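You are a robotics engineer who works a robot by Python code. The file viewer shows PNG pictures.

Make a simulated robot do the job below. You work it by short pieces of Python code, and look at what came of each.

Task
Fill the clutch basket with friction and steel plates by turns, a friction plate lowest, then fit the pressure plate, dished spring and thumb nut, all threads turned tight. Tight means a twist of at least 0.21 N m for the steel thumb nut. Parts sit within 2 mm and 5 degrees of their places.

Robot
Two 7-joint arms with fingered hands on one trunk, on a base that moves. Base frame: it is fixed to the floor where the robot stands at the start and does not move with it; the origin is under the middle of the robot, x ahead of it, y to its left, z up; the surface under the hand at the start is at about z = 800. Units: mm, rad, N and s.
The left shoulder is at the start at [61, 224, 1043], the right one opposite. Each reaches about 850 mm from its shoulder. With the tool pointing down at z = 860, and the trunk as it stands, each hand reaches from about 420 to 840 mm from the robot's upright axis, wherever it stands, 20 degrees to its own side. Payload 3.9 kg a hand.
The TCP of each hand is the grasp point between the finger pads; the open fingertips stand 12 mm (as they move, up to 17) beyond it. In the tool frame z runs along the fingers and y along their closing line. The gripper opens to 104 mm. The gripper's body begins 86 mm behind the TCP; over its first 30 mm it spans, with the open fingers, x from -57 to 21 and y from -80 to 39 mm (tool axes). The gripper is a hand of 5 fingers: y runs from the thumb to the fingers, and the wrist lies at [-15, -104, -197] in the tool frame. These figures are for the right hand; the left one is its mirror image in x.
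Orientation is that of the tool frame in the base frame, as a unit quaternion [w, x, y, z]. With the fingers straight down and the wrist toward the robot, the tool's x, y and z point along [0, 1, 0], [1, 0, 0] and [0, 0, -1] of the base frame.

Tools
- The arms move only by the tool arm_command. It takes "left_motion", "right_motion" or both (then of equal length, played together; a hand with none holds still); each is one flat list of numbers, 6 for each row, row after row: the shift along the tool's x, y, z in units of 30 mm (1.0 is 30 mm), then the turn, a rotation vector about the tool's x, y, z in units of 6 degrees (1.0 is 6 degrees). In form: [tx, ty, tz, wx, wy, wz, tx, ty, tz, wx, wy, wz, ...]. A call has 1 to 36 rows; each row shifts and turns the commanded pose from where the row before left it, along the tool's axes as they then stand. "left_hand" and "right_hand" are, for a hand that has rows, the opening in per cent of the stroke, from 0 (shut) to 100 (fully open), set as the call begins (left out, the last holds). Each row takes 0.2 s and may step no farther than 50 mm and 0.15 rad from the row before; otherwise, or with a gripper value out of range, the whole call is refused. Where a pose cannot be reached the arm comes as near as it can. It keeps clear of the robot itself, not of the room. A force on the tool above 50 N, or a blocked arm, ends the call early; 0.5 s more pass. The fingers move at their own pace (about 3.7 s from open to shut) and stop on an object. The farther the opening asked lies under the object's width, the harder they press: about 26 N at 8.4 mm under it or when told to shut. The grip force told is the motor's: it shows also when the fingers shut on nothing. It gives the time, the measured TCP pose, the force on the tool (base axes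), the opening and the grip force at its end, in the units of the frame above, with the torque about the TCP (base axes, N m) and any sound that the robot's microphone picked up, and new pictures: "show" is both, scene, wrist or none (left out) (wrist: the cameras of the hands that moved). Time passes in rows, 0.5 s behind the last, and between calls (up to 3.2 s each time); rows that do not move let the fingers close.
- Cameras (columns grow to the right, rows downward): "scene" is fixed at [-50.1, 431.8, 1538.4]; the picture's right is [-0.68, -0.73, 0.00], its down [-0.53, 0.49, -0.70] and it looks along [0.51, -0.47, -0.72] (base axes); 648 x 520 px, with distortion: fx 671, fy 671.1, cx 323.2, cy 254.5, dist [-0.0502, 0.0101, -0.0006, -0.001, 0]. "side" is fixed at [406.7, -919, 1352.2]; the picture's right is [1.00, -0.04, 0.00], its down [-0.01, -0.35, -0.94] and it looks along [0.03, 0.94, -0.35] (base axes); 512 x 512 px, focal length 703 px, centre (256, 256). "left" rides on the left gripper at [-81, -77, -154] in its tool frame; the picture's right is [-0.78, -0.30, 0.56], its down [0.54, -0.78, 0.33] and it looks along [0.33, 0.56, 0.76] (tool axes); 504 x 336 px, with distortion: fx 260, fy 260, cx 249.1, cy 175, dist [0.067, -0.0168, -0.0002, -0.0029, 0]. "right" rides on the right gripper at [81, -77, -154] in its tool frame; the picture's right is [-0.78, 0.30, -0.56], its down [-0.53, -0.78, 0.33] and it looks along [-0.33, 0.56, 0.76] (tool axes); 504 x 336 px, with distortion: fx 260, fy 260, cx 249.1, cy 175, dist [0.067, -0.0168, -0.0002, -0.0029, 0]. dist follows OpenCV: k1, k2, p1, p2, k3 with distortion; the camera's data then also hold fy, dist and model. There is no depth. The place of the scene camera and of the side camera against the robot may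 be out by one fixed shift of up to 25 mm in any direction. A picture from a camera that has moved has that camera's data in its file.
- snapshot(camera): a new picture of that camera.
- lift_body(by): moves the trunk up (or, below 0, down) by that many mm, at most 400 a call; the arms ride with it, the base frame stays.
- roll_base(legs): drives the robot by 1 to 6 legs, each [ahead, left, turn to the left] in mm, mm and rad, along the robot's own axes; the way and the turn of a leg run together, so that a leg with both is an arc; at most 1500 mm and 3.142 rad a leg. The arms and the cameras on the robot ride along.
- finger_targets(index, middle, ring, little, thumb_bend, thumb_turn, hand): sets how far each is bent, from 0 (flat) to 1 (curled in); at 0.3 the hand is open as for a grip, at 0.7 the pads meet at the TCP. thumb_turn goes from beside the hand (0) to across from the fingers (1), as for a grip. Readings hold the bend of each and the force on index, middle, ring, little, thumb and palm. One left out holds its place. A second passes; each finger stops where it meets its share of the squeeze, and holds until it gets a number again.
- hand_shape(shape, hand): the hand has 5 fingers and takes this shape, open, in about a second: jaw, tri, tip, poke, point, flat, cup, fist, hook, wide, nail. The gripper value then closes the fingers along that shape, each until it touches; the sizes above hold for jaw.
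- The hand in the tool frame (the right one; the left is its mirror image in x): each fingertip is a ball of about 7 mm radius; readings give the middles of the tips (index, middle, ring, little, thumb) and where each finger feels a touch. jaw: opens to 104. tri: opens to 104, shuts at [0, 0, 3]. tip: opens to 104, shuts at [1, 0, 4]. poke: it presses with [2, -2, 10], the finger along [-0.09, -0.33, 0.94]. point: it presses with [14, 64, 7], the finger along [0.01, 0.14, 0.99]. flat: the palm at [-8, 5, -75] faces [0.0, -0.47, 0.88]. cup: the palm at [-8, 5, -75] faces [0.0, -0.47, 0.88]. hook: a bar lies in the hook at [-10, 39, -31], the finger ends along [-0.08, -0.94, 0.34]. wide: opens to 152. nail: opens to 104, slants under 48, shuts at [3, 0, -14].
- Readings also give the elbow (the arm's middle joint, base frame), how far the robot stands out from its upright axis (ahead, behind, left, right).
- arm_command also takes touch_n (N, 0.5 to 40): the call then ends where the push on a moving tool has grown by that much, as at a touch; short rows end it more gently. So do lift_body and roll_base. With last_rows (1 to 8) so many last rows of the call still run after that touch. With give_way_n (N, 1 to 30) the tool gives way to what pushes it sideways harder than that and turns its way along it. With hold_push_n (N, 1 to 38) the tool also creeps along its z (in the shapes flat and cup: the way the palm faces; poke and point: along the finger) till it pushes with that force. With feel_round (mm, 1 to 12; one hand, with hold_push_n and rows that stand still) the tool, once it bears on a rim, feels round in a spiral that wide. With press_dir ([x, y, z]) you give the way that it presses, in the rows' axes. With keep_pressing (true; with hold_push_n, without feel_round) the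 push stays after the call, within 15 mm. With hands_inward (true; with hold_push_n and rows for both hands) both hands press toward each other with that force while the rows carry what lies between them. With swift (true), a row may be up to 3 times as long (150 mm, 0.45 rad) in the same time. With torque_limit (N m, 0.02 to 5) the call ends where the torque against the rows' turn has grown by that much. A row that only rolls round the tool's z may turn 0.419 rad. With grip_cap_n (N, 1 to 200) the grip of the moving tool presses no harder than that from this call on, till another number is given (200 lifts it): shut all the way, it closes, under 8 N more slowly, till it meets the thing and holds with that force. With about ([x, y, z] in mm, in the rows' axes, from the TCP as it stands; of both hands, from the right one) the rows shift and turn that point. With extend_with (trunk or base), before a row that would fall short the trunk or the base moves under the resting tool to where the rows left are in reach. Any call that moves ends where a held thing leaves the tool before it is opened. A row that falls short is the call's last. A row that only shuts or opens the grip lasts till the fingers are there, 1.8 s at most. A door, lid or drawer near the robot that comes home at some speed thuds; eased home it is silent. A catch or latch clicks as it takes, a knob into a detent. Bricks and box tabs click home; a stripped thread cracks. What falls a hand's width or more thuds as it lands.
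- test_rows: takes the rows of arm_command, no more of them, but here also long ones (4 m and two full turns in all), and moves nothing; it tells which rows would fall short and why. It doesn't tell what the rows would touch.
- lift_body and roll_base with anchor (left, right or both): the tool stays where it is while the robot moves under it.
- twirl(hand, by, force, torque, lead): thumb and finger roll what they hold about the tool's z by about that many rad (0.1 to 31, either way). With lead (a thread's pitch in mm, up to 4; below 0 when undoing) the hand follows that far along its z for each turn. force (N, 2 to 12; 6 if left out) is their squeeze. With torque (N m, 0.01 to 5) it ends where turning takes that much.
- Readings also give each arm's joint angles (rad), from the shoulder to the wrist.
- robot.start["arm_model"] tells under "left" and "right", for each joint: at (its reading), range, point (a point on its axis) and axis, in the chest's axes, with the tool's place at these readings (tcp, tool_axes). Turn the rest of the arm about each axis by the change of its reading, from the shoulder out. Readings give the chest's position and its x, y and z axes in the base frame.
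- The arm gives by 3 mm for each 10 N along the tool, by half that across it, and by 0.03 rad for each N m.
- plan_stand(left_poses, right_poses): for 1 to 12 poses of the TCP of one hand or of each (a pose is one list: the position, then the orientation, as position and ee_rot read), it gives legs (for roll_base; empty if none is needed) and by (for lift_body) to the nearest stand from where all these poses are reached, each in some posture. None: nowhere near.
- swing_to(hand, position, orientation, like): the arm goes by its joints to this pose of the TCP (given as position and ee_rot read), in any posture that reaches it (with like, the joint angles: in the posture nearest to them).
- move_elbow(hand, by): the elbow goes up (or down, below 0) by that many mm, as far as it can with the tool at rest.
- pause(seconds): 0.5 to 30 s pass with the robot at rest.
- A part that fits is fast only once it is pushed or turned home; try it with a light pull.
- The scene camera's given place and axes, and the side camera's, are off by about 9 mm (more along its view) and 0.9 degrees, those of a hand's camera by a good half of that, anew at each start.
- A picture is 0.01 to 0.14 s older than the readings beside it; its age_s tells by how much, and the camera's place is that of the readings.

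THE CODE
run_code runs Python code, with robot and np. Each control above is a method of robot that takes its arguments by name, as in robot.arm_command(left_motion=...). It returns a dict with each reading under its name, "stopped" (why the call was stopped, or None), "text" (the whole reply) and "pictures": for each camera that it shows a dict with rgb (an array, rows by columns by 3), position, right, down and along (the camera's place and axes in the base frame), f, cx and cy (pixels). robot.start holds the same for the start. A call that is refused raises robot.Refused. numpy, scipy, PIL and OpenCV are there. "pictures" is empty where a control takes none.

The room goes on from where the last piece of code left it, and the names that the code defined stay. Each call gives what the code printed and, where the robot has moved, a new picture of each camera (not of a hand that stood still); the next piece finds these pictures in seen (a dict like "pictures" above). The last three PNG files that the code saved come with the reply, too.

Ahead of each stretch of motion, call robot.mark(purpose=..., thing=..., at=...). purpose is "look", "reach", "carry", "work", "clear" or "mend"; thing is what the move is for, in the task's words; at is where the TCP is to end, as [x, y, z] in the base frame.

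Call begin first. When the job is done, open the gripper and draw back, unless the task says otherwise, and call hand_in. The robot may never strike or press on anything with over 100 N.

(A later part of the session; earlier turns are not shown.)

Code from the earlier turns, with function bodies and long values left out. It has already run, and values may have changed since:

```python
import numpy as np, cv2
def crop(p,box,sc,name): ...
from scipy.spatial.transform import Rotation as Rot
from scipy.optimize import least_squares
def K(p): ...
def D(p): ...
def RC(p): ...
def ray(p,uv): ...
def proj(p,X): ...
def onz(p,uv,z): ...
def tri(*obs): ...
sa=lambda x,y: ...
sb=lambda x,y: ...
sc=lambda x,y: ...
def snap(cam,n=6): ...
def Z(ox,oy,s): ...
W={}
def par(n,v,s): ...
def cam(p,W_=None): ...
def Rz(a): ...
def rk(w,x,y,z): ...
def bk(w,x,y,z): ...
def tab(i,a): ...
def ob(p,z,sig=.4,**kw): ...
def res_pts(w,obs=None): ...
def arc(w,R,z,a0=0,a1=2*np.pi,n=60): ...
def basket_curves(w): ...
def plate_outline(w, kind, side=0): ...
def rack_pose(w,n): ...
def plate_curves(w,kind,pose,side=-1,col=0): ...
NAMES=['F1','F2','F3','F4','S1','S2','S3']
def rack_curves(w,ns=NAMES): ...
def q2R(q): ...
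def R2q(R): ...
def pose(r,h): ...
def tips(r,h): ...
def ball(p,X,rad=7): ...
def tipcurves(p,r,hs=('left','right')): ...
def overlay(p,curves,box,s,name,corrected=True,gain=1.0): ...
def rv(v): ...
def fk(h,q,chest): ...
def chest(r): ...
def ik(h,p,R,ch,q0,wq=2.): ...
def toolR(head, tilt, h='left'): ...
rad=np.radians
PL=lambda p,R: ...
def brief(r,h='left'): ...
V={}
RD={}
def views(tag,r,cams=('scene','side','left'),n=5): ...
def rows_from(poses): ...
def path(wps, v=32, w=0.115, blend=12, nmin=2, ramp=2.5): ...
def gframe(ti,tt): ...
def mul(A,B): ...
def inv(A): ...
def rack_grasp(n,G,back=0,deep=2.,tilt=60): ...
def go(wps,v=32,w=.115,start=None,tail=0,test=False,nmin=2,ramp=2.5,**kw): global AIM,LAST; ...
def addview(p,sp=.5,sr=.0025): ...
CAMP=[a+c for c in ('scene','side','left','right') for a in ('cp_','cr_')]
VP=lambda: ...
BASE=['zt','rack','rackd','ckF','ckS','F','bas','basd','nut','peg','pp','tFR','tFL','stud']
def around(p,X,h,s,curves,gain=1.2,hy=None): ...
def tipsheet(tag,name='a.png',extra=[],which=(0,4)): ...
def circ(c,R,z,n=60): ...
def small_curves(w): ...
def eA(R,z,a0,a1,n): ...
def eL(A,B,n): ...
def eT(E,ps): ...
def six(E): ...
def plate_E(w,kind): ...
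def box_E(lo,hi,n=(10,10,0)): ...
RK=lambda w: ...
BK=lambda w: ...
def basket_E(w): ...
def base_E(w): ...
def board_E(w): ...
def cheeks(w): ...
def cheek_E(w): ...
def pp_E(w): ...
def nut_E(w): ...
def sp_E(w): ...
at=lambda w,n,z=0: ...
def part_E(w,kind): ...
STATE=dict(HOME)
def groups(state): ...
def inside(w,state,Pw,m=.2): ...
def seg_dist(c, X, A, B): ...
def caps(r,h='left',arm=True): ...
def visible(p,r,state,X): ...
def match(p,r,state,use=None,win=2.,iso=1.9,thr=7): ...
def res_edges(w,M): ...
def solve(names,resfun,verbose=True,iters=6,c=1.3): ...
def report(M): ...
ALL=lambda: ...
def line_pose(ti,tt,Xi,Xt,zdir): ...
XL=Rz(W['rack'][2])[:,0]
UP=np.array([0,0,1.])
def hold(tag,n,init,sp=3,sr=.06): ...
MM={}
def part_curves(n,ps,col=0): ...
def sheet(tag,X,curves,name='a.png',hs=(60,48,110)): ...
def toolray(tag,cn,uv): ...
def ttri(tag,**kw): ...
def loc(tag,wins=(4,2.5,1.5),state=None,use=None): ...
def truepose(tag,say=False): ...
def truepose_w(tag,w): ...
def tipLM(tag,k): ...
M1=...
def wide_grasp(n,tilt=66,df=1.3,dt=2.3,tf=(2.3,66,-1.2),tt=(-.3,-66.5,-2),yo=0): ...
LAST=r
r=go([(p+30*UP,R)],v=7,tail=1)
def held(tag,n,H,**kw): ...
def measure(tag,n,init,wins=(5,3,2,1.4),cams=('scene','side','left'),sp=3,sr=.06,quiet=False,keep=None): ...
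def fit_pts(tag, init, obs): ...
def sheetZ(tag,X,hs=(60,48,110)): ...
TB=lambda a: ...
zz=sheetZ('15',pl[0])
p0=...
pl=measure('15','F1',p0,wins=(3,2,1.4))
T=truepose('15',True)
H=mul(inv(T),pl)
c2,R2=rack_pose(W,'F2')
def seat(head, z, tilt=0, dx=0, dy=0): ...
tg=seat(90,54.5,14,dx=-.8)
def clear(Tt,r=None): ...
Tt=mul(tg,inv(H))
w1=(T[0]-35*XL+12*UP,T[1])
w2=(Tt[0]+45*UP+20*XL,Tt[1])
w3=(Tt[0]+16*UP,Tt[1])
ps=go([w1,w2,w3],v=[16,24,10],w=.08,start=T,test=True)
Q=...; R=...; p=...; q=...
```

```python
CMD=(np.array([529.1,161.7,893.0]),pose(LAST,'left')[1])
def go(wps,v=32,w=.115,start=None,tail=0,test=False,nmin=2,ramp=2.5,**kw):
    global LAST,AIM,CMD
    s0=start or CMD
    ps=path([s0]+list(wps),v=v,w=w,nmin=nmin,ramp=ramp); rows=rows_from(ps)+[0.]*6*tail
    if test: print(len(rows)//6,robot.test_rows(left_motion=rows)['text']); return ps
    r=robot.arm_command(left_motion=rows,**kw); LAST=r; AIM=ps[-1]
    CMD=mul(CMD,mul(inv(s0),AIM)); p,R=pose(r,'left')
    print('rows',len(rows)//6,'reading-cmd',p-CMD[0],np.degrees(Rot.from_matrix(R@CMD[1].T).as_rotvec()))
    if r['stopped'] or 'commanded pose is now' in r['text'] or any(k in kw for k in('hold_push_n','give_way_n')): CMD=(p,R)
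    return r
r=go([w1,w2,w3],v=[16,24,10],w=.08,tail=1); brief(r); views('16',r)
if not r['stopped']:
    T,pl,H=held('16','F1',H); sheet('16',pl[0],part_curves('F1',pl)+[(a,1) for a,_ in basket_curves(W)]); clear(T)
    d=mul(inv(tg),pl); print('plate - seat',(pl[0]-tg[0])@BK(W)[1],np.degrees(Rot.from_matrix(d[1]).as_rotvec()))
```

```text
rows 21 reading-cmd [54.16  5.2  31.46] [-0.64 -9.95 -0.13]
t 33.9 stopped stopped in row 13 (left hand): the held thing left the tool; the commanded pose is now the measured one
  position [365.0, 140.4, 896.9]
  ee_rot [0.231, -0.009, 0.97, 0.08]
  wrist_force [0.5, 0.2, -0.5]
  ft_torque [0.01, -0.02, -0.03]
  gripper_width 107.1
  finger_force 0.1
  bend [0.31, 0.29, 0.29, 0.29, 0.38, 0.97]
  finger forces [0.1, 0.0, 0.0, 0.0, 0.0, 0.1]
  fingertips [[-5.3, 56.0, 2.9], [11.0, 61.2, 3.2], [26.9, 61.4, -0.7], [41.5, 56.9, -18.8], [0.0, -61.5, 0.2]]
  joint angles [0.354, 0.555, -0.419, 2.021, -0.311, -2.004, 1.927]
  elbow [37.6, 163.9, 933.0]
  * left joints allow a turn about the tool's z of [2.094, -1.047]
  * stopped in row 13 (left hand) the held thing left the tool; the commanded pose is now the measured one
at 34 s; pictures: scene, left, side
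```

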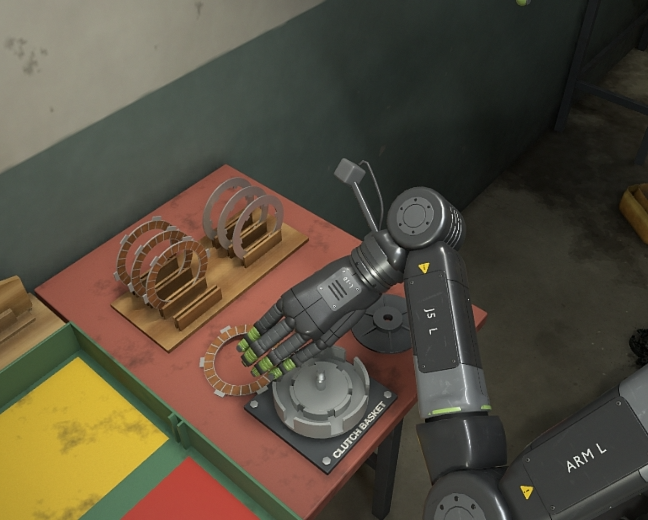

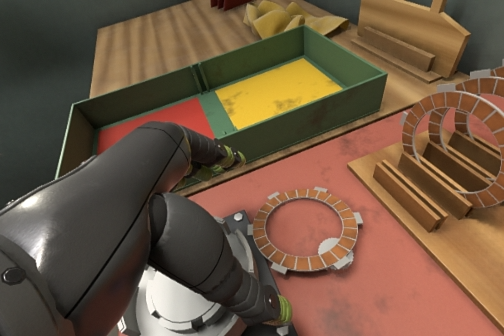

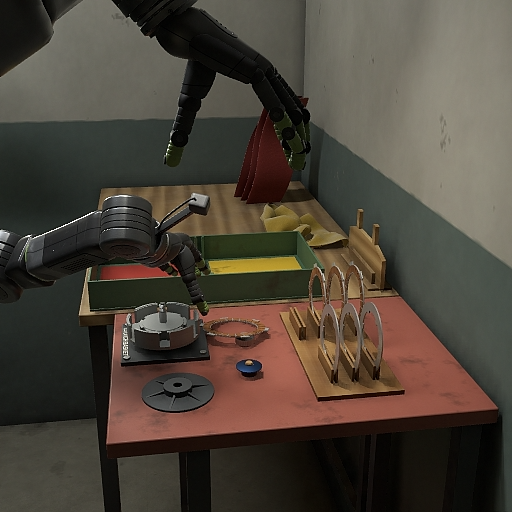

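```python
T=loc('16',use=['board','F2','F3','F4','base','basket'])
crop(V['16']['left'],(240,175,375,290),7,'a.png')
crop(V['16']['left'],(110,200,300,336),6,'b.png')
crop(V['16']['side'],(195,305,285,360),12,'c.png')
```

```text
16left basket:110/0.12 base:18/0.24 board:59/0.09 F2:113/0.30 F3:47/0.22 F4:25/0.14
true-reading [ 1.81 -1.73  0.88] [-0.11 -0.24 -0.21]
at 34 s; pictures: a.png, b.png, c.png
```

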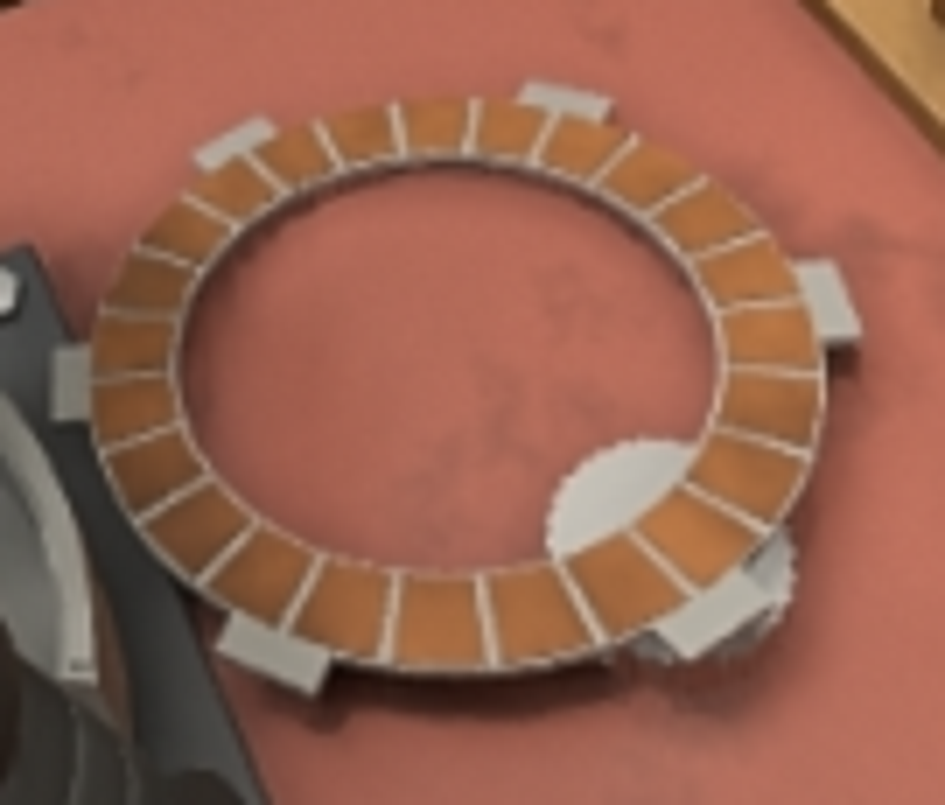

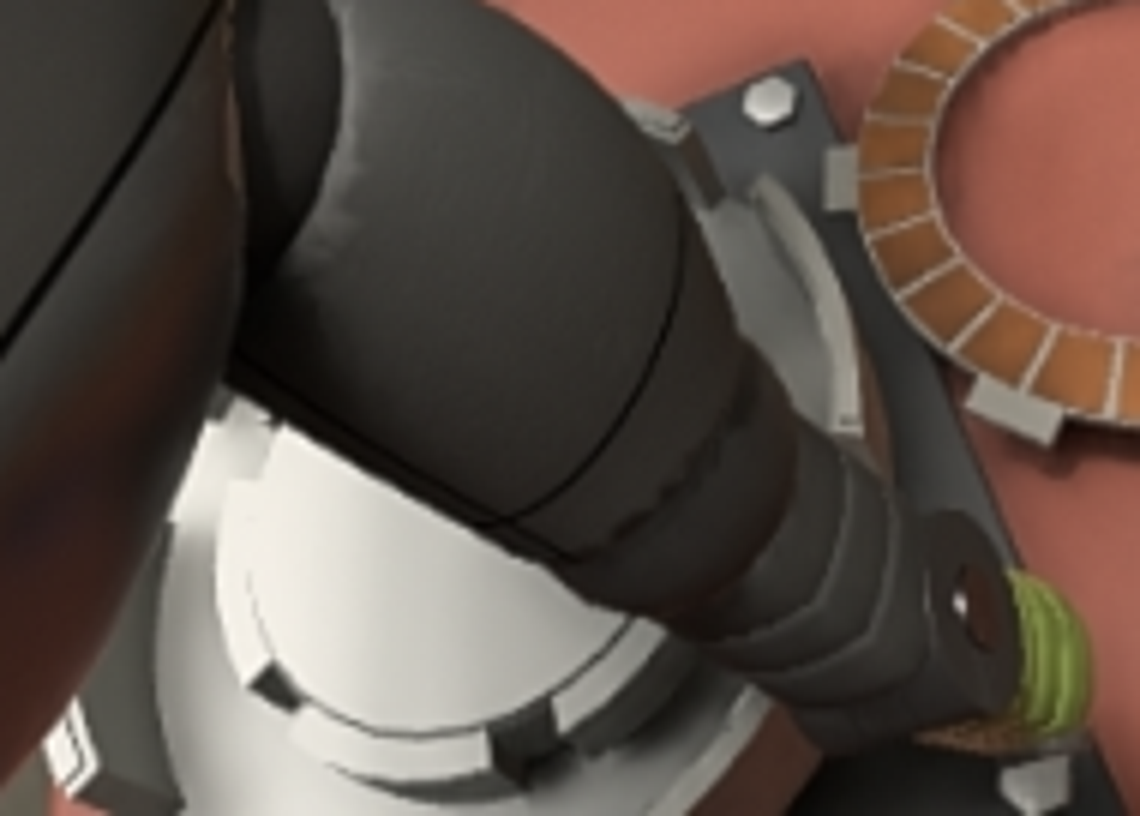

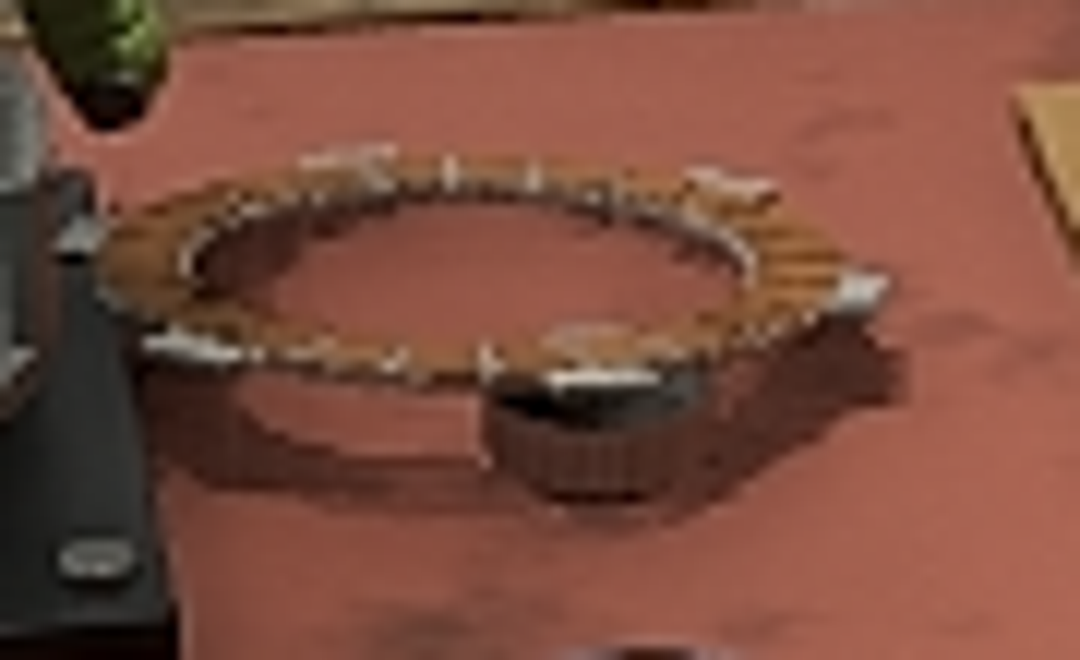

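```python
z=Z(240,175,7); zs=Z(195,305,12)
init=(np.array([420,180,808.]),Rz(rad(-75))@np.diag([1,-1,-1.]))
p0=fit_pts('16',init,[('left',TB(a),np.array(z(*uv))) for a,uv in [(0,(713,613)),(60,(273,653)),(120,(70,384)),(180,(235,143)),(240,(565,100)),(300,(828,303))]]+[('side',TB(a),np.array(zs(*uv))) for a,uv in [(0,(602,380)),(60,(190,347)),(300,(860,292)),(240,(728,185))]])
FALL=measure('16','F1',p0,wins=(3,2,1.4),keep={k:W[k] for k in('vp_16left','vr_16left')}); print(FALL); truepose('16',True)
for a in range(0,360,30): X=FALL[0]+FALL[1]@Rz(rad(a))@[59.3 if a%60==0 else 53.5,0,1.3]; print(a,X-[0,0,W['zt'][0]])
STATE['F1']=lambda w:FALL
pl2=measure('16','F2',rack_pose(W,'F2'),wins=(3,2,1.4),keep={k:W[k] for k in('vp_16left','vr_16left')}); truepose('16',True)
robot.mark(purpose='reach',thing='friction plate',at=[562,147,905])
r=robot.hand_shape(hand='left',shape='tip'); LAST=r; brief(r); views('17',r)
```

```text
pt rms 0.20719185348786753
h16F1 [0.523, -0.3789, -0.9171, 0.0053, 0.0007, 0.0022] +- [0.0564, 0.0541, 0.0825, 0.0019, 0.0017, 0.0012]
scene F1:96/0.30
side F1:81/0.27
16left basket:110/0.11 base:13/0.17 board:60/0.09 F2:115/0.27 F3:43/0.22 F4:25/0.17 NUT:17/0.70 F1:119/0.33
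(array([416.41, 172.48, 808.83]), array([[ 0.31, -0.95, -0.02],
       [-0.94, -0.3 , -0.16],
       [ 0.14,  0.07, -0.99]]))
true-reading [ 1.77 -1.75  0.85] [-0.11 -0.25 -0.23]
0 [434.76 116.53  17.59]
30 [405.32 120.63  17.67]
60 [376.76 128.87  17.07]
90 [365.53 156.09  13.01]
120 [358.38 184.61   8.63]
150 [376.6  207.73   4.48]
180 [398.   228.01   0.71]
210 [427.45 223.91   0.62]
240 [456.   215.67   1.23]
270 [467.23 188.45   5.29]
300 [474.38 159.93   9.67]
330 [456.17 136.81  13.82]
h16F2 [-0.1168, 0.0068, 0.1236, -0.0035, 0.0014, -0.0012] +- [0.0691, 0.061, 0.0795, 0.0018, 0.0016, 0.0014]
scene F2:94/0.34
side F2:55/0.19
16left basket:110/0.12 base:13/0.18 board:60/0.08 F2:115/0.26 F3:43/0.22 F4:25/0.15 NUT:17/0.70 F1:117/0.33
true-reading [ 1.76 -1.74  0.88] [-0.12 -0.26 -0.23]
t 34.8 stopped None
  position [365.3, 140.8, 896.6]
  ee_rot [0.231, -0.01, 0.969, 0.081]
  wrist_force [-0.1, -0.5, 0.3]
  ft_torque [0.01, 0.01, 0.02]
  gripper_width 97.6
  finger_force 0.0
  bend [0.3, 0.91, 0.94, 0.92, 0.35, 0.97]
  finger forces [0.1, 0.1, 0.1, 0.0, 0.0, 0.0]
  fingertips [[-0.9, 59.0, 1.6], [9.3, -2.9, -44.6], [25.2, -6.6, -54.4], [36.5, -9.4, -55.9], [0.4, -58.9, 1.1]]
  joint angles [0.356, 0.555, -0.421, 2.021, -0.311, -2.005, 1.929]
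  elbow [35.7, 161.1, 934.0]
at 38 s; pictures: scene, left, side
```

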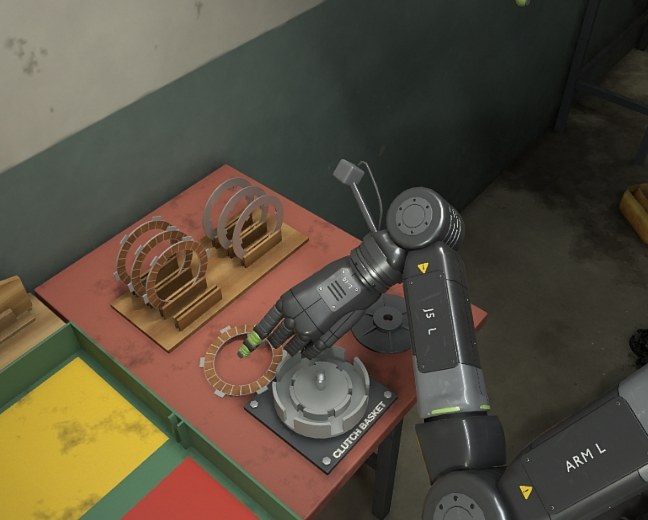

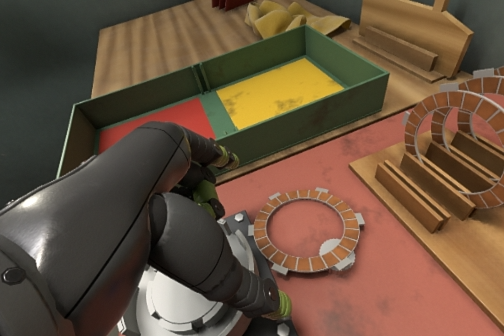

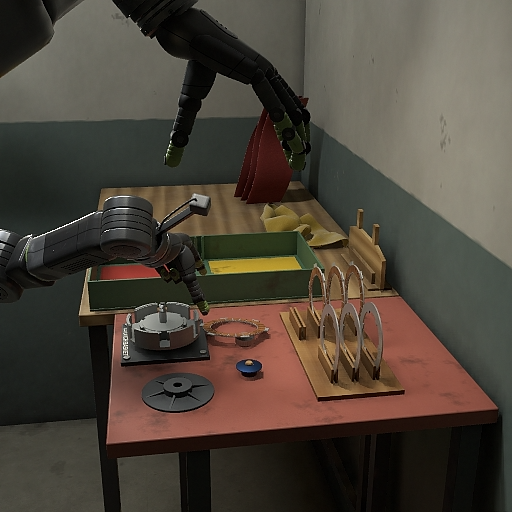

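```python
PZ=np.array([-.5,0,3.5])   # pinch point in the tool
def pinch(n,ang=120,Rr_=None,back=0):
    c,Rp=rack_pose(W,n); Rr_=Rr_ or (50 if n[0]=='F' else 45.5)
    u=Rp@Rz(rad(ang))[:,0]; z=-u; y=Rp[:,2]; R=np.c_[np.cross(y,z),y,z]
    return c+u*(Rr_+back)-R@PZ,R
def lay_tool(head,zp,tilt,Rr_=48):
    a=W['bas'][2]+rad(head); u=np.array([np.cos(a),np.sin(a),0]); t=rad(tilt)
    z=-u*np.cos(t)-UP*np.sin(t); y=u*np.sin(t)-UP*np.cos(t); R=np.c_[np.cross(y,z),y,z]
    return bk(W,0,0,zp)+u*Rr_-R@PZ,R
def showik(ps,step=1):
    q=np.array(LAST['left_joint angles'])
    for p,R in ps[::step]:
        q,e=ik('left',p,R,chest(LAST),q); pts=fk('left',q,chest(LAST))[2]; print(round(e,1),q,'elbow',pts[3].round(),'wrist',pts[5].round(),'tcp',p.round())
for ang in (120,90): print(ang); showik([pinch(n,ang,back=b) for n in('F2','F4','S1','S3') for b in (0,35)])
for head in (-90,-150): print(head); showik([pinch('F2'),lay_tool(head,110,40),lay_tool(head,100,15),lay_tool(head,50,15)])
```

```text
120
0.0 [ 1.04  0.45 -0.73  1.04  0.18 -1.33  0.26] elbow [ 183.  123. 1049.] wrist [ 474.   49. 1089.] tcp [562. 147. 908.]
0.0 [ 1.11  0.45 -0.79  1.06  0.23 -1.4   0.28] elbow [ 193.  122. 1067.] wrist [ 477.   32. 1120.] tcp [565. 130. 938.]
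0.3 [ 1.35  0.19 -0.82  0.23  0.24 -0.94  0.15] elbow [ 239.   37. 1129.] wrist [ 538.   58. 1089.] tcp [626. 155. 908.]
0.1 [ 1.37  0.2  -0.85  0.33  0.26 -1.04  0.16] elbow [ 239.   40. 1135.] wrist [ 542.   40. 1120.] tcp [629. 138. 938.]
0.0 [ 1.15  0.26 -1.02  1.    0.23 -1.45  0.53] elbow [ 214.   60. 1065.] wrist [ 476.  -93. 1082.] tcp [563.   4. 901.]
0.0 [ 1.26  0.26 -1.17  1.    0.38 -1.49  0.59] elbow [ 227.   58. 1099.] wrist [ 479. -110. 1112.] tcp [566. -13. 931.]
2.0 [ 1.38 -0.05 -1.2   0.16  0.44 -1.02  0.4 ] elbow [ 241.  -45. 1134.] wrist [ 537.  -85. 1082.] tcp [627.  12. 901.]
2.5 [ 1.43 -0.08 -1.22  0.15  0.48 -1.06  0.39] elbow [ 243.  -54. 1150.] wrist [ 540. -102. 1112.] tcp [630.  -5. 931.]
90
0.0 [ 1.    0.56 -0.43  0.97  0.63 -1.22  0.11] elbow [ 163.  159. 1053.] wrist [ 459.  176. 1115.] tcp [559. 173. 915.]
0.0 [ 1.07  0.6  -0.49  0.99  0.68 -1.27  0.14] elbow [ 167.  168. 1072.] wrist [ 460.  176. 1150.] tcp [560. 174. 950.]
5.5 [ 1.4   0.34 -0.51  0.14  0.68 -0.88 -0.19] elbow [ 230.   90. 1151.] wrist [ 516.  181. 1114.] tcp [623. 181. 915.]
3.9 [ 1.45  0.34 -0.51  0.14  0.66 -0.95 -0.18] elbow [ 231.   91. 1168.] wrist [ 520.  182. 1149.] tcp [624. 182. 950.]
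0.0 [ 1.    0.44 -0.65  1.16  0.53 -1.29  0.48] elbow [ 179.  119. 1039.] wrist [ 461.   32. 1107.] tcp [560.  29. 907.]
0.0 [ 1.09  0.49 -0.74  1.18  0.62 -1.33  0.52] elbow [ 186.  132. 1065.] wrist [ 462.   32. 1142.] tcp [561.  29. 942.]
0.0 [ 1.24  0.29 -0.78  0.62  0.64 -1.06  0.33] elbow [ 224.   71. 1098.] wrist [ 525.   39. 1107.] tcp [624.  36. 907.]
0.0 [ 1.29  0.31 -0.81  0.65  0.67 -1.12  0.34] elbow [ 226.   77. 1114.] wrist [ 526.   39. 1142.] tcp [625.  37. 942.]
-90
0.0 [ 1.04  0.45 -0.73  1.04  0.18 -1.33  0.26] elbow [ 183.  123. 1049.] wrist [ 474.   49. 1089.] tcp [562. 147. 908.]
0.0 [ 1.47  0.9  -1.66  1.82  1.35 -1.61 -0.51] elbow [ 137.  234. 1168.] wrist [ 331.    7. 1117.] tcp [306.  88. 911.]
0.0 [ 1.64  0.57 -2.1   1.69  1.34 -1.7  -0.3 ] elbow [ 204.  154. 1198.] wrist [ 341.  -73. 1051.] tcp [306.  88. 899.]
0.0 [ 1.51  0.55 -2.08  1.61  1.26 -1.65 -0.3 ] elbow [ 207.  147. 1161.] wrist [ 341.  -73. 1001.] tcp [306.  88. 849.]
-150
0.0 [ 1.04  0.45 -0.73  1.04  0.18 -1.33  0.26] elbow [ 183.  123. 1049.] wrist [ 474.   49. 1089.] tcp [562. 147. 908.]
0.0 [ 1.13  1.25 -1.36  2.3   1.1  -1.52 -1.44] elbow [  31.  294. 1145.] wrist [ 201.   45. 1117.] tcp [259. 107. 911.]
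0.0 [ 1.12  1.14 -1.69  2.42  0.42 -1.66 -1.11] elbow [  56.  280. 1123.] wrist [ 137.   -4. 1051.] tcp [258. 107. 899.]
0.0 [ 0.98  1.09 -1.7   2.32  0.29 -1.59 -1.08] elbow [  56.  272. 1097.] wrist [ 137.   -4. 1001.] tcp [258. 107. 849.]
at 38 s; pictures: none, as the robot has not moved
```

```python
CMD=pose(LAST,'left')
def test(wps): print(robot.test_rows(left_motion=rows_from([CMD]+list(wps)))['text'])
pre=pinch('F2',back=28); via=(pre[0]+18*UP-45*XL,pre[1]); g=pinch('F2')
test([via,pre,g,(g[0]+35*UP,g[1]),lay_tool(-90,120,20),lay_tool(-90,70,15),lay_tool(-90,50,15)])
test([via,pre,pinch('F4',back=28),pinch('F4'),pinch('S3',back=28),pinch('S3')])
ps=go([(CMD[0]+[40,0,40],CMD[1]),via,pre],v=25,test=True); showik(ps,3)
```

```text
every row is in reach
left fingertips at the last pose, as now bent (base frame): [[305.0, 74.0, 791.0], [319.0, 44.0, 864.0], [335.0, 40.0, 871.0], [347.0, 35.0, 873.0], [302.0, 104.0, 906.0]]
every row is in reach
left fingertips at the last pose, as now bent (base frame): [[684.0, 19.0, 896.0], [626.0, -4.0, 946.0], [620.0, 5.0, 961.0], [620.0, 11.0, 972.0], [567.0, 5.0, 901.0]]
22 every row is in reach
left fingertips at the last pose, as now bent (base frame): [[621.0, 140.0, 928.0], [563.0, 117.0, 977.0], [557.0, 126.0, 992.0], [557.0, 132.0, 1003.0], [504.0, 126.0, 932.0]]
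0.0 [ 0.26  0.03  0.03  1.98 -0.77 -1.67  1.42] elbow [ 17.   1. 880.] wrist [ 270.    6. 1048.] tcp [365. 141. 897.]
0.0 [ 0.4  -0.06  0.09  1.91 -0.85 -1.65  1.3 ] elbow [ 59. -25. 897.] wrist [ 300.    6. 1078.] tcp [396. 141. 927.]
0.0 [ 0.48 -0.03  0.09  1.83 -0.79 -1.62  1.04] elbow [ 84. -17. 910.] wrist [ 324.   11. 1093.] tcp [424. 139. 939.]
0.0 [ 0.55  0.01  0.07  1.75 -0.7  -1.58  0.75] elbow [102.  -5. 920.] wrist [ 344.   17. 1101.] tcp [446. 136. 941.]
0.0 [ 0.62  0.04  0.06  1.66 -0.6  -1.55  0.45] elbow [121.   7. 935.] wrist [ 367.   23. 1110.] tcp [469. 133. 944.]
0.0 [ 0.7   0.07  0.03  1.54 -0.5  -1.53  0.16] elbow [142.  17. 953.] wrist [ 394.   28. 1120.] tcp [491. 131. 947.]
0.0 [ 0.8   0.11 -0.01  1.39 -0.39 -1.52 -0.12] elbow [163.  26. 975.] wrist [ 424.   30. 1129.] tcp [514. 128. 949.]
0.0 [ 0.93  0.14 -0.09  1.09 -0.32 -1.39 -0.11] elbow [ 188.   36. 1010.] wrist [ 472.   35. 1115.] tcp [560. 132. 934.]
at 41 s; pictures: scene, side
```

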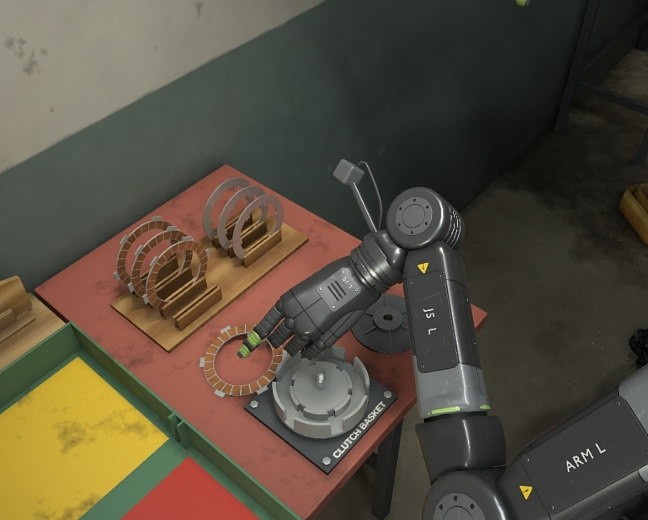

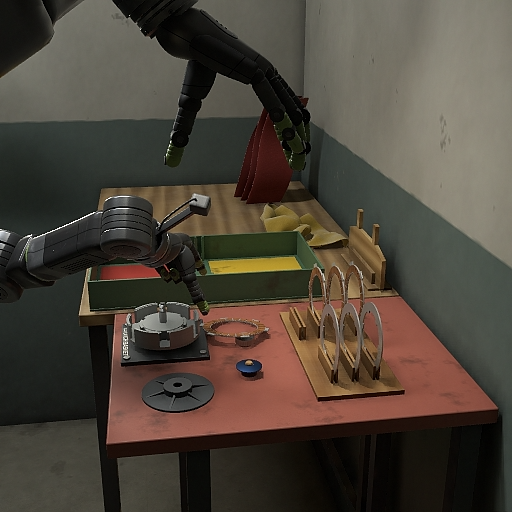

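```python
mid=path([CMD,via],ramp=.1); mid=mid[len(mid)//3]; mid=(mid[0]+25*UP,mid[1])
r=go([mid,via,pre],v=[25,25,15],left_hand=16); brief(r); views('18',r)
T=loc('18'); c,Rp=rack_pose(W,'F2'); print((np.array(r['left_fingertips'])@T[1].T+T[0]-c)@Rp)
tipsheet('18',extra=rack_curves(W,['F2']))
```

```text
rows 21 reading-cmd [-1.76 -1.56 -0.6 ] [ 0.14  0.25 -0.12]
t 47.5 stopped None
  position [562.5, 131.4, 931.5]
  ee_rot [-0.206, 0.643, 0.72, 0.16]
  wrist_force [0.3, -0.7, -0.3]
  ft_torque [0.02, 0.0, 0.0]
  gripper_width 17.1
  finger_force 0.1
  bend [0.63, 0.93, 0.95, 0.96, 0.64, 1.0]
  finger forces [0.0, 0.0, 0.1, 0.1, 0.0, 0.0]
  fingertips [[-0.5, 15.0, 4.0], [8.8, -2.9, -46.9], [24.7, -7.3, -54.8], [36.3, -7.6, -61.8], [0.3, -16.5, 3.0]]
  joint angles [1.094, 0.49, -0.824, 1.14, 0.253, -1.433, 0.318]
  elbow [193.8, 137.8, 1061.1]
  * left joints allow a turn about the tool's z of [1.047, -1.222]
18left board:42/0.28 F2:117/0.29 F3:63/0.18 F4:86/0.14 S1:113/0.13 S2:121/0.11 S3:96/0.11 F1:18/0.10
true-reading [-0.11 -1.09 -1.72] [-0.13  0.08  0.18]
[[-41.13  64.64  12.86]
 [-58.59 113.46  -4.74]
 [-48.79 128.28  -9.07]
 [-42.25 140.15  -9.31]
 [-40.98  66.09 -18.63]]
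0 scene (169, 205, 199, 235)
0 side (318, 254, 348, 284)
0 left (215, 173, 275, 233)
4 scene (184, 214, 214, 244)
4 side (299, 254, 329, 284)
4 left (226, 211, 286, 271)
at 47 s; pictures: scene, left, side, a.png
```

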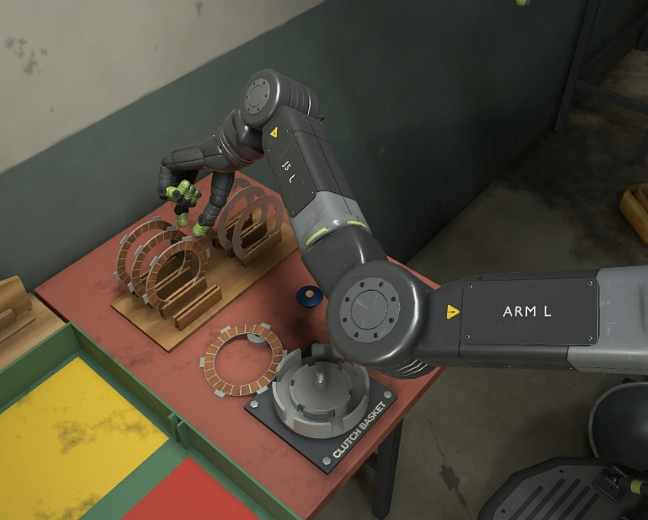

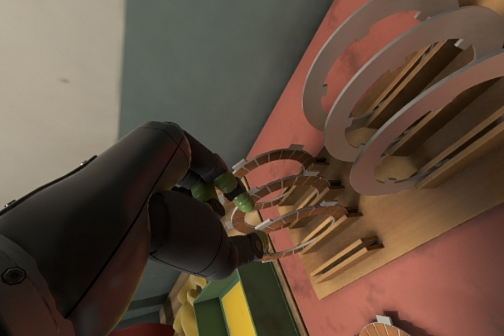

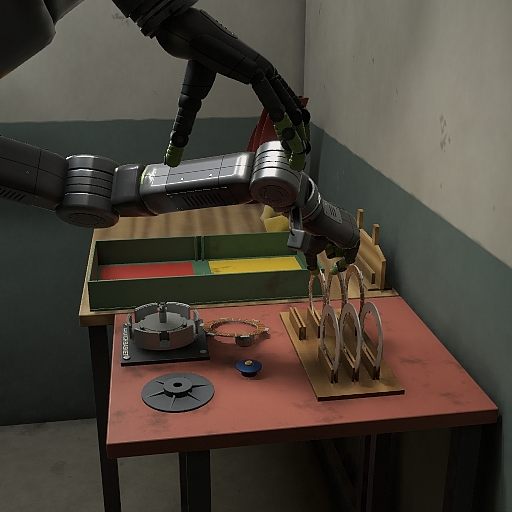

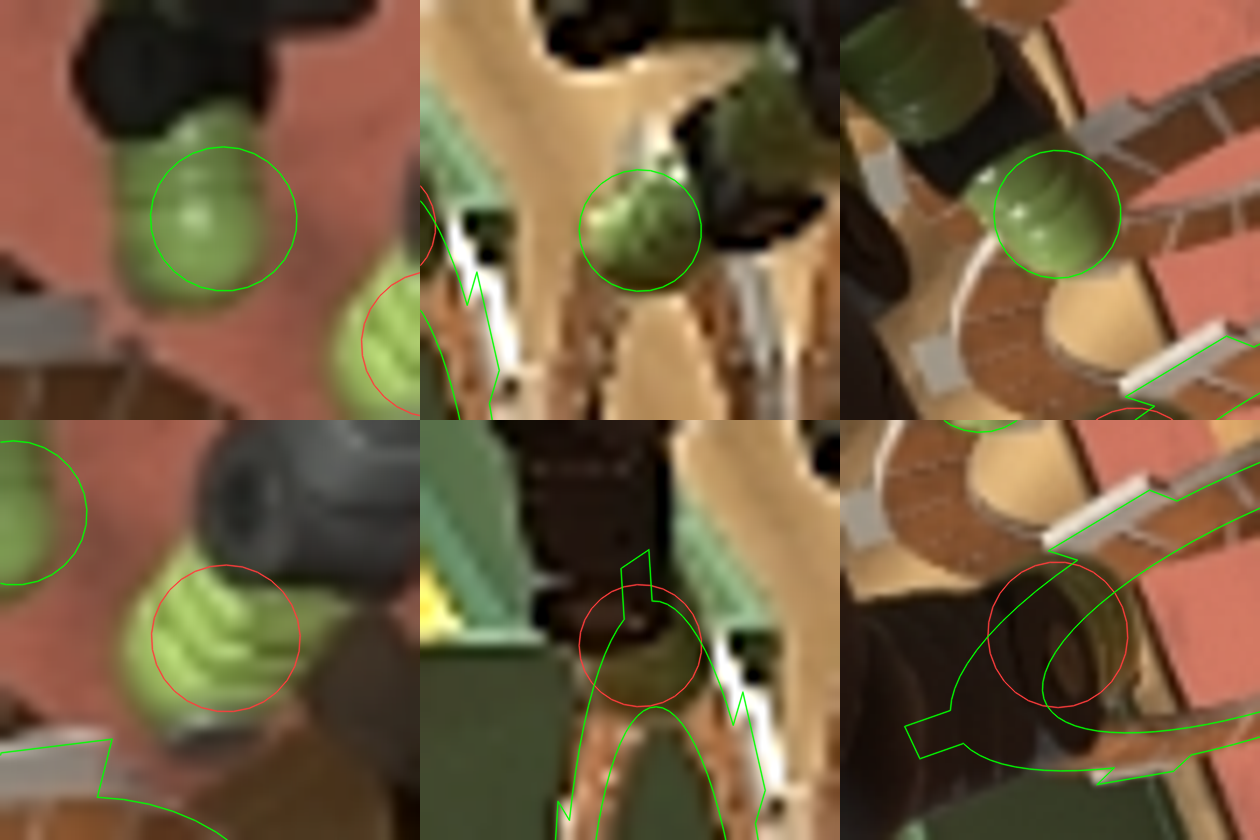

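```python
def ttri(tag,**kw):
    X,e=tri(*[(cam(V[tag][k]),uv) for k,uv in kw.items()]); p,R=truepose(tag); return R.T@(X-p),e,X
print(ttri('18',scene=Z(169,205,14)(190,238),side=Z(318,254,14)(222,228),left=Z(215,173,7)(217,213)))
print(ttri('18',scene=Z(184,214,14)(205,238),side=Z(299,254,14)(222,228),left=Z(226,211,7)(230,210)))
print(tips(r,'left')[[0,4]], V['18']['left']['position'], pose(r,'left')[1].T@(V['18']['left']['position']-pose(r,'left')[0]))
for t in ['2','3','4','5','8','10','13','14','15','16','18']: print(t,pose(RD[t],'left')[1].T@(V[t]['left']['position']-pose(RD[t],'left')[0]))
_=overlay(V['18']['left'],rack_curves(W,NAMES[1:]),(200,0,504,336),3,'a.png',gain=1.6)
```

```text
(array([ 3.22, 16.76,  5.6 ]), [0.2, 0.6, 0.6], array([578.19, 137.94, 925.94]))
(array([  2.89, -15.36,   4.57]), [0.2, 0.7, 0.8], array([546.47, 133.13, 927.82]))
[[577.06 134.78 927.28]
 [545.83 131.13 929.63]] [ 507.6  -23.  1027.1] [ -79.93  -76.56 -154.09]
2 [ -81.86  -76.95 -154.41]
3 [ -82.36  -77.67 -154.25]
4 [ -82.84  -77.54 -154.41]
5 [ -81.43  -76.78 -153.52]
8 [ -81.    -78.62 -154.65]
10 [ -80.63  -77.81 -154.8 ]
13 [ -82.45  -78.28 -155.21]
14 [ -82.99  -78.02 -153.83]
15 [ -80.85  -77.48 -154.34]
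16 [ -80.42  -76.42 -153.88]
18 [ -79.93  -76.56 -154.09]
at 47 s; pictures: a.png
```

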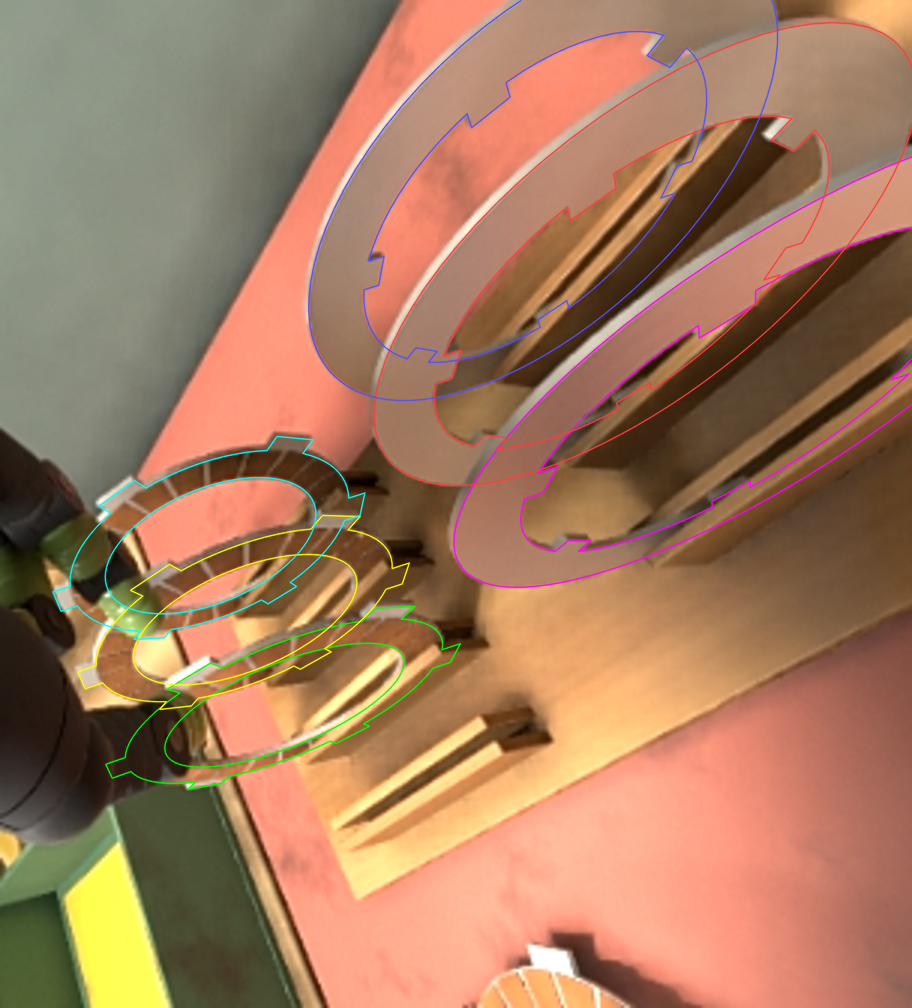

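```python
tags=[t for t in V if 'left' in V[t] and t not in('17',)]
ms=[mul(inv(pose(RD[t],'left')),(V[t]['left']['position'],RC(V[t]['left']).T)) for t in tags]
MOUNT=(np.mean([m[0] for m in ms],0),Rot.from_matrix([m[1] for m in ms]).mean().as_matrix()); print(MOUNT[0],np.std([m[0] for m in ms],0),np.std([Rot.from_matrix(m[1]@MOUNT[1].T).as_rotvec() for m in ms],0).round(4).tolist())
def truepose_w(tag,w):
    q=cam(V[tag]['left'],w); m=(MOUNT[0]+MOUNT[1]@w['cp_left'],MOUNT[1]@rv(w['cr_left']).T)
    return mul((q['position'],RC(q).T),inv(m))
def truepose(tag,say=False):
    T=truepose_w(tag,W); a=pose(RD[tag],'left')
    if say: print('true-reading',T[0]-a[0],np.degrees(Rot.from_matrix(T[1]@a[1].T).as_rotvec()))
    return T
for k in (0,4): tipLM('18',k)
ob(V['18']['scene'],Z(169,205,14),sig=.5,tip0_18=(190,238)); ob(V['18']['side'],Z(318,254,14),sig=.7,tip0_18=(222,228)); ob(V['18']['left'],Z(215,173,7),sig=.8,tip0_18=(217,213))
ob(V['18']['scene'],Z(184,214,14),sig=.7,tip4_18=(205,238)); ob(V['18']['side'],Z(299,254,14),sig=.8,tip4_18=(222,228)); ob(V['18']['left'],Z(226,211,7),sig=1.5,tip4_18=(230,210))
M1+=[m for t in ('16','18') for m in match(V[t]['left'],RD[t],STATE,win=1.3) if m['g'] not in('F1','NUT')]
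CT=['2','3','4','5','10','13','16','18']
for t in CT:
    for a,s in (('vp_',1.),('vr_',.004)):
        k=a+t+'left'; old=W[k]; par(k,[0,0,0],s); W[k]=old
VPS=[a+t for t in ['0left','0right']+[t+'left' for t in CT] for a in('vp_','vr_')]; TE=[k for k in W if k.startswith('te')]
def res_read(w): return np.concatenate([(truepose_w(t,w)[0]-pose(RD[t],'left')[0])/1.2 for t in CT])
solve(CAMP+VPS+BASE+TE+['bk','hub','bkb','fd','sd','ppd','nutd','spd']+['p'+n for n in NAMES[1:]],lambda w:np.r_[res_pts(w),res_edges(w,M1),res_read(w)],verbose=['cp_left','cr_left','zt','rack','bas','fd','sd','bk','hub']+VPS+TE,iters=3)
for t in CT: print(t,end=' '); T=truepose(t,True)
c,Rp=rack_pose(W,'F2'); print((np.array(r['left_fingertips'])@T[1].T+T[0]-c)@Rp)
```

```text
[ -81.51  -77.28 -154.67] [0.95 0.68 0.72] [0.0011, 0.0009, 0.0011]
cp_left [1.8912, 2.9137, -4.0691] +- [0.3184, 0.3318, 0.5004]
cr_left [-0.002, 0.0061, 0.0003] +- [0.0012, 0.0013, 0.0017]
vp_0left [-1.3298, -1.0039, -0.11] +- [0.5994, 0.59, 0.3228]
vr_0left [-0.0009, 0.0015, -0.0005] +- [0.0014, 0.0014, 0.0013]
vp_0right [-0.6211, 0.927, 0.1512] +- [1.7416, 1.7441, 0.4951]
vr_0right [0.0008, -0.0002, -0.0011] +- [0.0023, 0.0023, 0.0023]
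vp_2left [-0.9322, -0.7745, 0.2927] +- [0.589, 0.605, 0.4572]
vr_2left [-0.0016, -0.0001, -0.0006] +- [0.0015, 0.0014, 0.0013]
vp_3left [0.2447, -0.0018, 0.2726] +- [0.4264, 0.4645, 0.3418]
vr_3left [0.0004, 0.0001, -0.0009] +- [0.0014, 0.0014, 0.0013]
vp_4left [0.7607, 0.6046, 0.1755] +- [0.3691, 0.3855, 0.3436]
vr_4left [-0.0009, 0.001, -0.0006] +- [0.0016, 0.0014, 0.0013]
vp_5left [-0.0945, 0.5913, 0.516] +- [0.3563, 0.3672, 0.3439]
vr_5left [-0.001, -0.0001, 0.0008] +- [0.0016, 0.0013, 0.0013]
vp_10left [-0.0263, 0.5586, -0.4779] +- [0.3693, 0.3846, 0.3407]
vr_10left [-0.0026, -0.0011, 0.0001] +- [0.0017, 0.0014, 0.0013]
vp_13left [-0.7627, 0.5918, -1.2781] +- [0.3622, 0.3555, 0.3629]
vr_13left [0.0023, 0.0021, 0.0009] +- [0.0017, 0.0013, 0.0013]
vp_16left [-0.1325, -1.3523, 1.0599] +- [0.4113, 0.3853, 0.3066]
vr_16left [-0.0003, -0.0047, -0.0004] +- [0.0014, 0.0013, 0.0013]
vp_18left [0.0822, -0.4037, -0.5781] +- [0.4888, 0.4645, 0.4018]
vr_18left [0.0015, -0.0016, 0.0014] +- [0.0017, 0.0015, 0.0013]
zt [799.4348] +- [0.4912]
rack [497.757, 237.9861, 0.1237] +- [0.4507, 0.4568, 0.0018]
bas [298.67, 138.194, 0.1225] +- [0.46, 0.4792, 0.0018]
te0_3 [-0.2383, 0.5973, -0.1166] +- [0.6654, 0.7152, 0.7182]
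te4_3 [0.2681, -0.2875, 0.0677] +- [0.8152, 0.8042, 0.7114]
te0_4 [0.0971, 0.0738, -0.0586] +- [0.5891, 0.6402, 0.6695]
te4_4 [-0.1261, -0.3505, -0.3084] +- [0.5991, 0.6049, 0.6873]
te0_10 [0.0, 0.0, 0.0] +- [0.9, 0.9, 0.9]
te4_10 [-0.3791, 0.15, -0.0692] +- [0.5757, 0.5687, 0.6843]
te0_13 [-1.0813, 0.5074, 0.3165] +- [0.6327, 0.6412, 0.7351]
te4_13 [-0.7521, 0.0045, -0.0817] +- [0.6703, 0.7048, 0.6992]
te1_13 [-0.5243, 0.207, 0.1092] +- [0.7124, 0.7789, 0.7713]
te0_18 [0.6276, 0.2673, 0.2912] +- [0.5213, 0.5413, 0.5783]
te4_18 [-0.0113, -0.185, 0.252] +- [0.6267, 0.5971, 0.6547]
bk [55.0846, 59.5285, 23.2352, 48.1799, 16.0513, 0.5238] +- [0.0774, 0.0823, 0.1245, 0.126, 0.092, 0.001]
hub [33.8243, 38.7489, 38.1248, 9.1864, 0.5225] +- [0.0755, 0.0584, 0.1235, 0.0833, 0.0013]
fd [53.4986, 40.6437, 59.2871, 14.4836, 2.5945] +- [0.073, 0.0566, 0.0831, 0.0422, 0.0268]
sd [53.1437, 39.4862, 35.5796, 8.0065, 1.9247] +- [0.0742, 0.0584, 0.0604, 0.0735, 0.0355]
2 true-reading [-0.02 -1.03  0.38] [ 0.06 -0.19 -0.05]
3 true-reading [ 0.72 -0.46  0.53] [0.15 0.02 0.  ]
4 true-reading [1.35 0.87 1.21] [0.1  0.09 0.05]
5 true-reading [1.12 1.22 0.05] [ 0.04 -0.11 -0.02]
10 true-reading [-0.36  0.05 -0.98] [ 0.01 -0.09  0.08]
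13 true-reading [-0.92 -0.84 -0.6 ] [-0.2   0.05  0.03]
16 true-reading [ 0.4  -0.41 -0.08] [-0.03 -0.29 -0.2 ]
18 true-reading [ 0.41  1.24 -0.59] [-0.09  0.02  0.06]
[[-38.3   64.92  14.26]
 [-55.74 113.69  -3.48]
 [-45.94 128.51  -7.83]
 [-39.41 140.38  -8.08]
 [-38.09  66.29 -17.23]]
at 47 s; pictures: none, as the robot has not moved
```

```python
PZ=np.array([0,-.5,3.5])
g=pinch('F2')
r=go([g],v=10,grip_cap_n=20)
def grip(val,n=4,**kw):
    global LAST
    LAST=robot.arm_command(left_motion=[0]*6*n,left_hand=val,**kw); return LAST
r=grip(0,2); brief(r); views('19',r)
c,Rp=rack_pose(W,'F2')
T,pl,H=held('19','F2',mul(inv(pose(r,'left')),(c,Rp))); print((pl[0]-c)@Rp,np.degrees(Rot.from_matrix(Rp.T@pl[1]).as_rotvec())); print((np.array(r['left_fingertips'])[[0,4]]-H[0])@H[1]@Rz(rad(120)))
sheet('19',pl[0],part_curves('F2',pl))
```

```text
rows 6 reading-cmd [-1.61 -0.52 -0.74] [-0.03 -0.01 -0.05]
t 51.0 stopped None
  position [560.4, 145.3, 907.3]
  ee_rot [-0.204, 0.643, 0.721, 0.16]
  wrist_force [-0.7, 0.6, -0.5]
  ft_torque [0.03, -0.05, 0.0]
  gripper_width 0.3
  finger_force 20.5
  bend [0.7, 0.99, 1.0, 1.0, 0.71, 1.0]
  finger forces [17.4, 0.0, 0.0, 0.0, 17.8, 0.0]
  fingertips [[-2.2, 6.1, 4.0], [8.8, -3.3, -55.1], [24.7, -6.6, -62.6], [35.8, -8.1, -68.9], [0.0, -6.1, 3.3]]
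  joint angles [1.056, 0.506, -0.822, 1.122, 0.244, -1.374, 0.326]
  elbow [186.7, 141.9, 1055.0]
  * left_mean force [-0.38, 0.19, 0.08]
  * left_touch [[-1.6, 1.9, 3.6], None, None, None, [-0.4, -0.9, 2.7]]
  * right_mean force [0.08, 0.02, -0.15]
  * left joints allow a turn about the tool's z of [1.047, -1.222]
19left board:43/0.15 F3:76/0.20 F4:69/0.12 S1:118/0.10 S2:108/0.09 S3:61/0.11 F1:16/0.55
true-reading [ 0.9   0.07 -0.19] [0.01 0.02 0.03]
h19F2 [-0.5882, -0.4739, -0.0026, 0.0015, 0.0023, 0.0013] +- [0.051, 0.0873, 0.1158, 0.0025, 0.0018, 0.0009]
scene F2:78/0.30
side F2:22/0.16
19left board:42/0.14 F2:113/0.29 F3:75/0.20 F4:70/0.12 S1:116/0.09 S2:106/0.10 S3:61/0.11 F1:16/0.53
true-reading [ 0.9   0.07 -0.18] [0.02 0.01 0.03]
moved in hand (part axes) [-0.4  -0.03 -0.65] [0.13 0.08 0.09]
[-0.43 -0.18  0.23] [0.14 0.11 0.11]
[[48.36  2.61  5.71]
 [49.02  0.4  -6.49]]
at 51 s; pictures: scene, left, side, a.png
```

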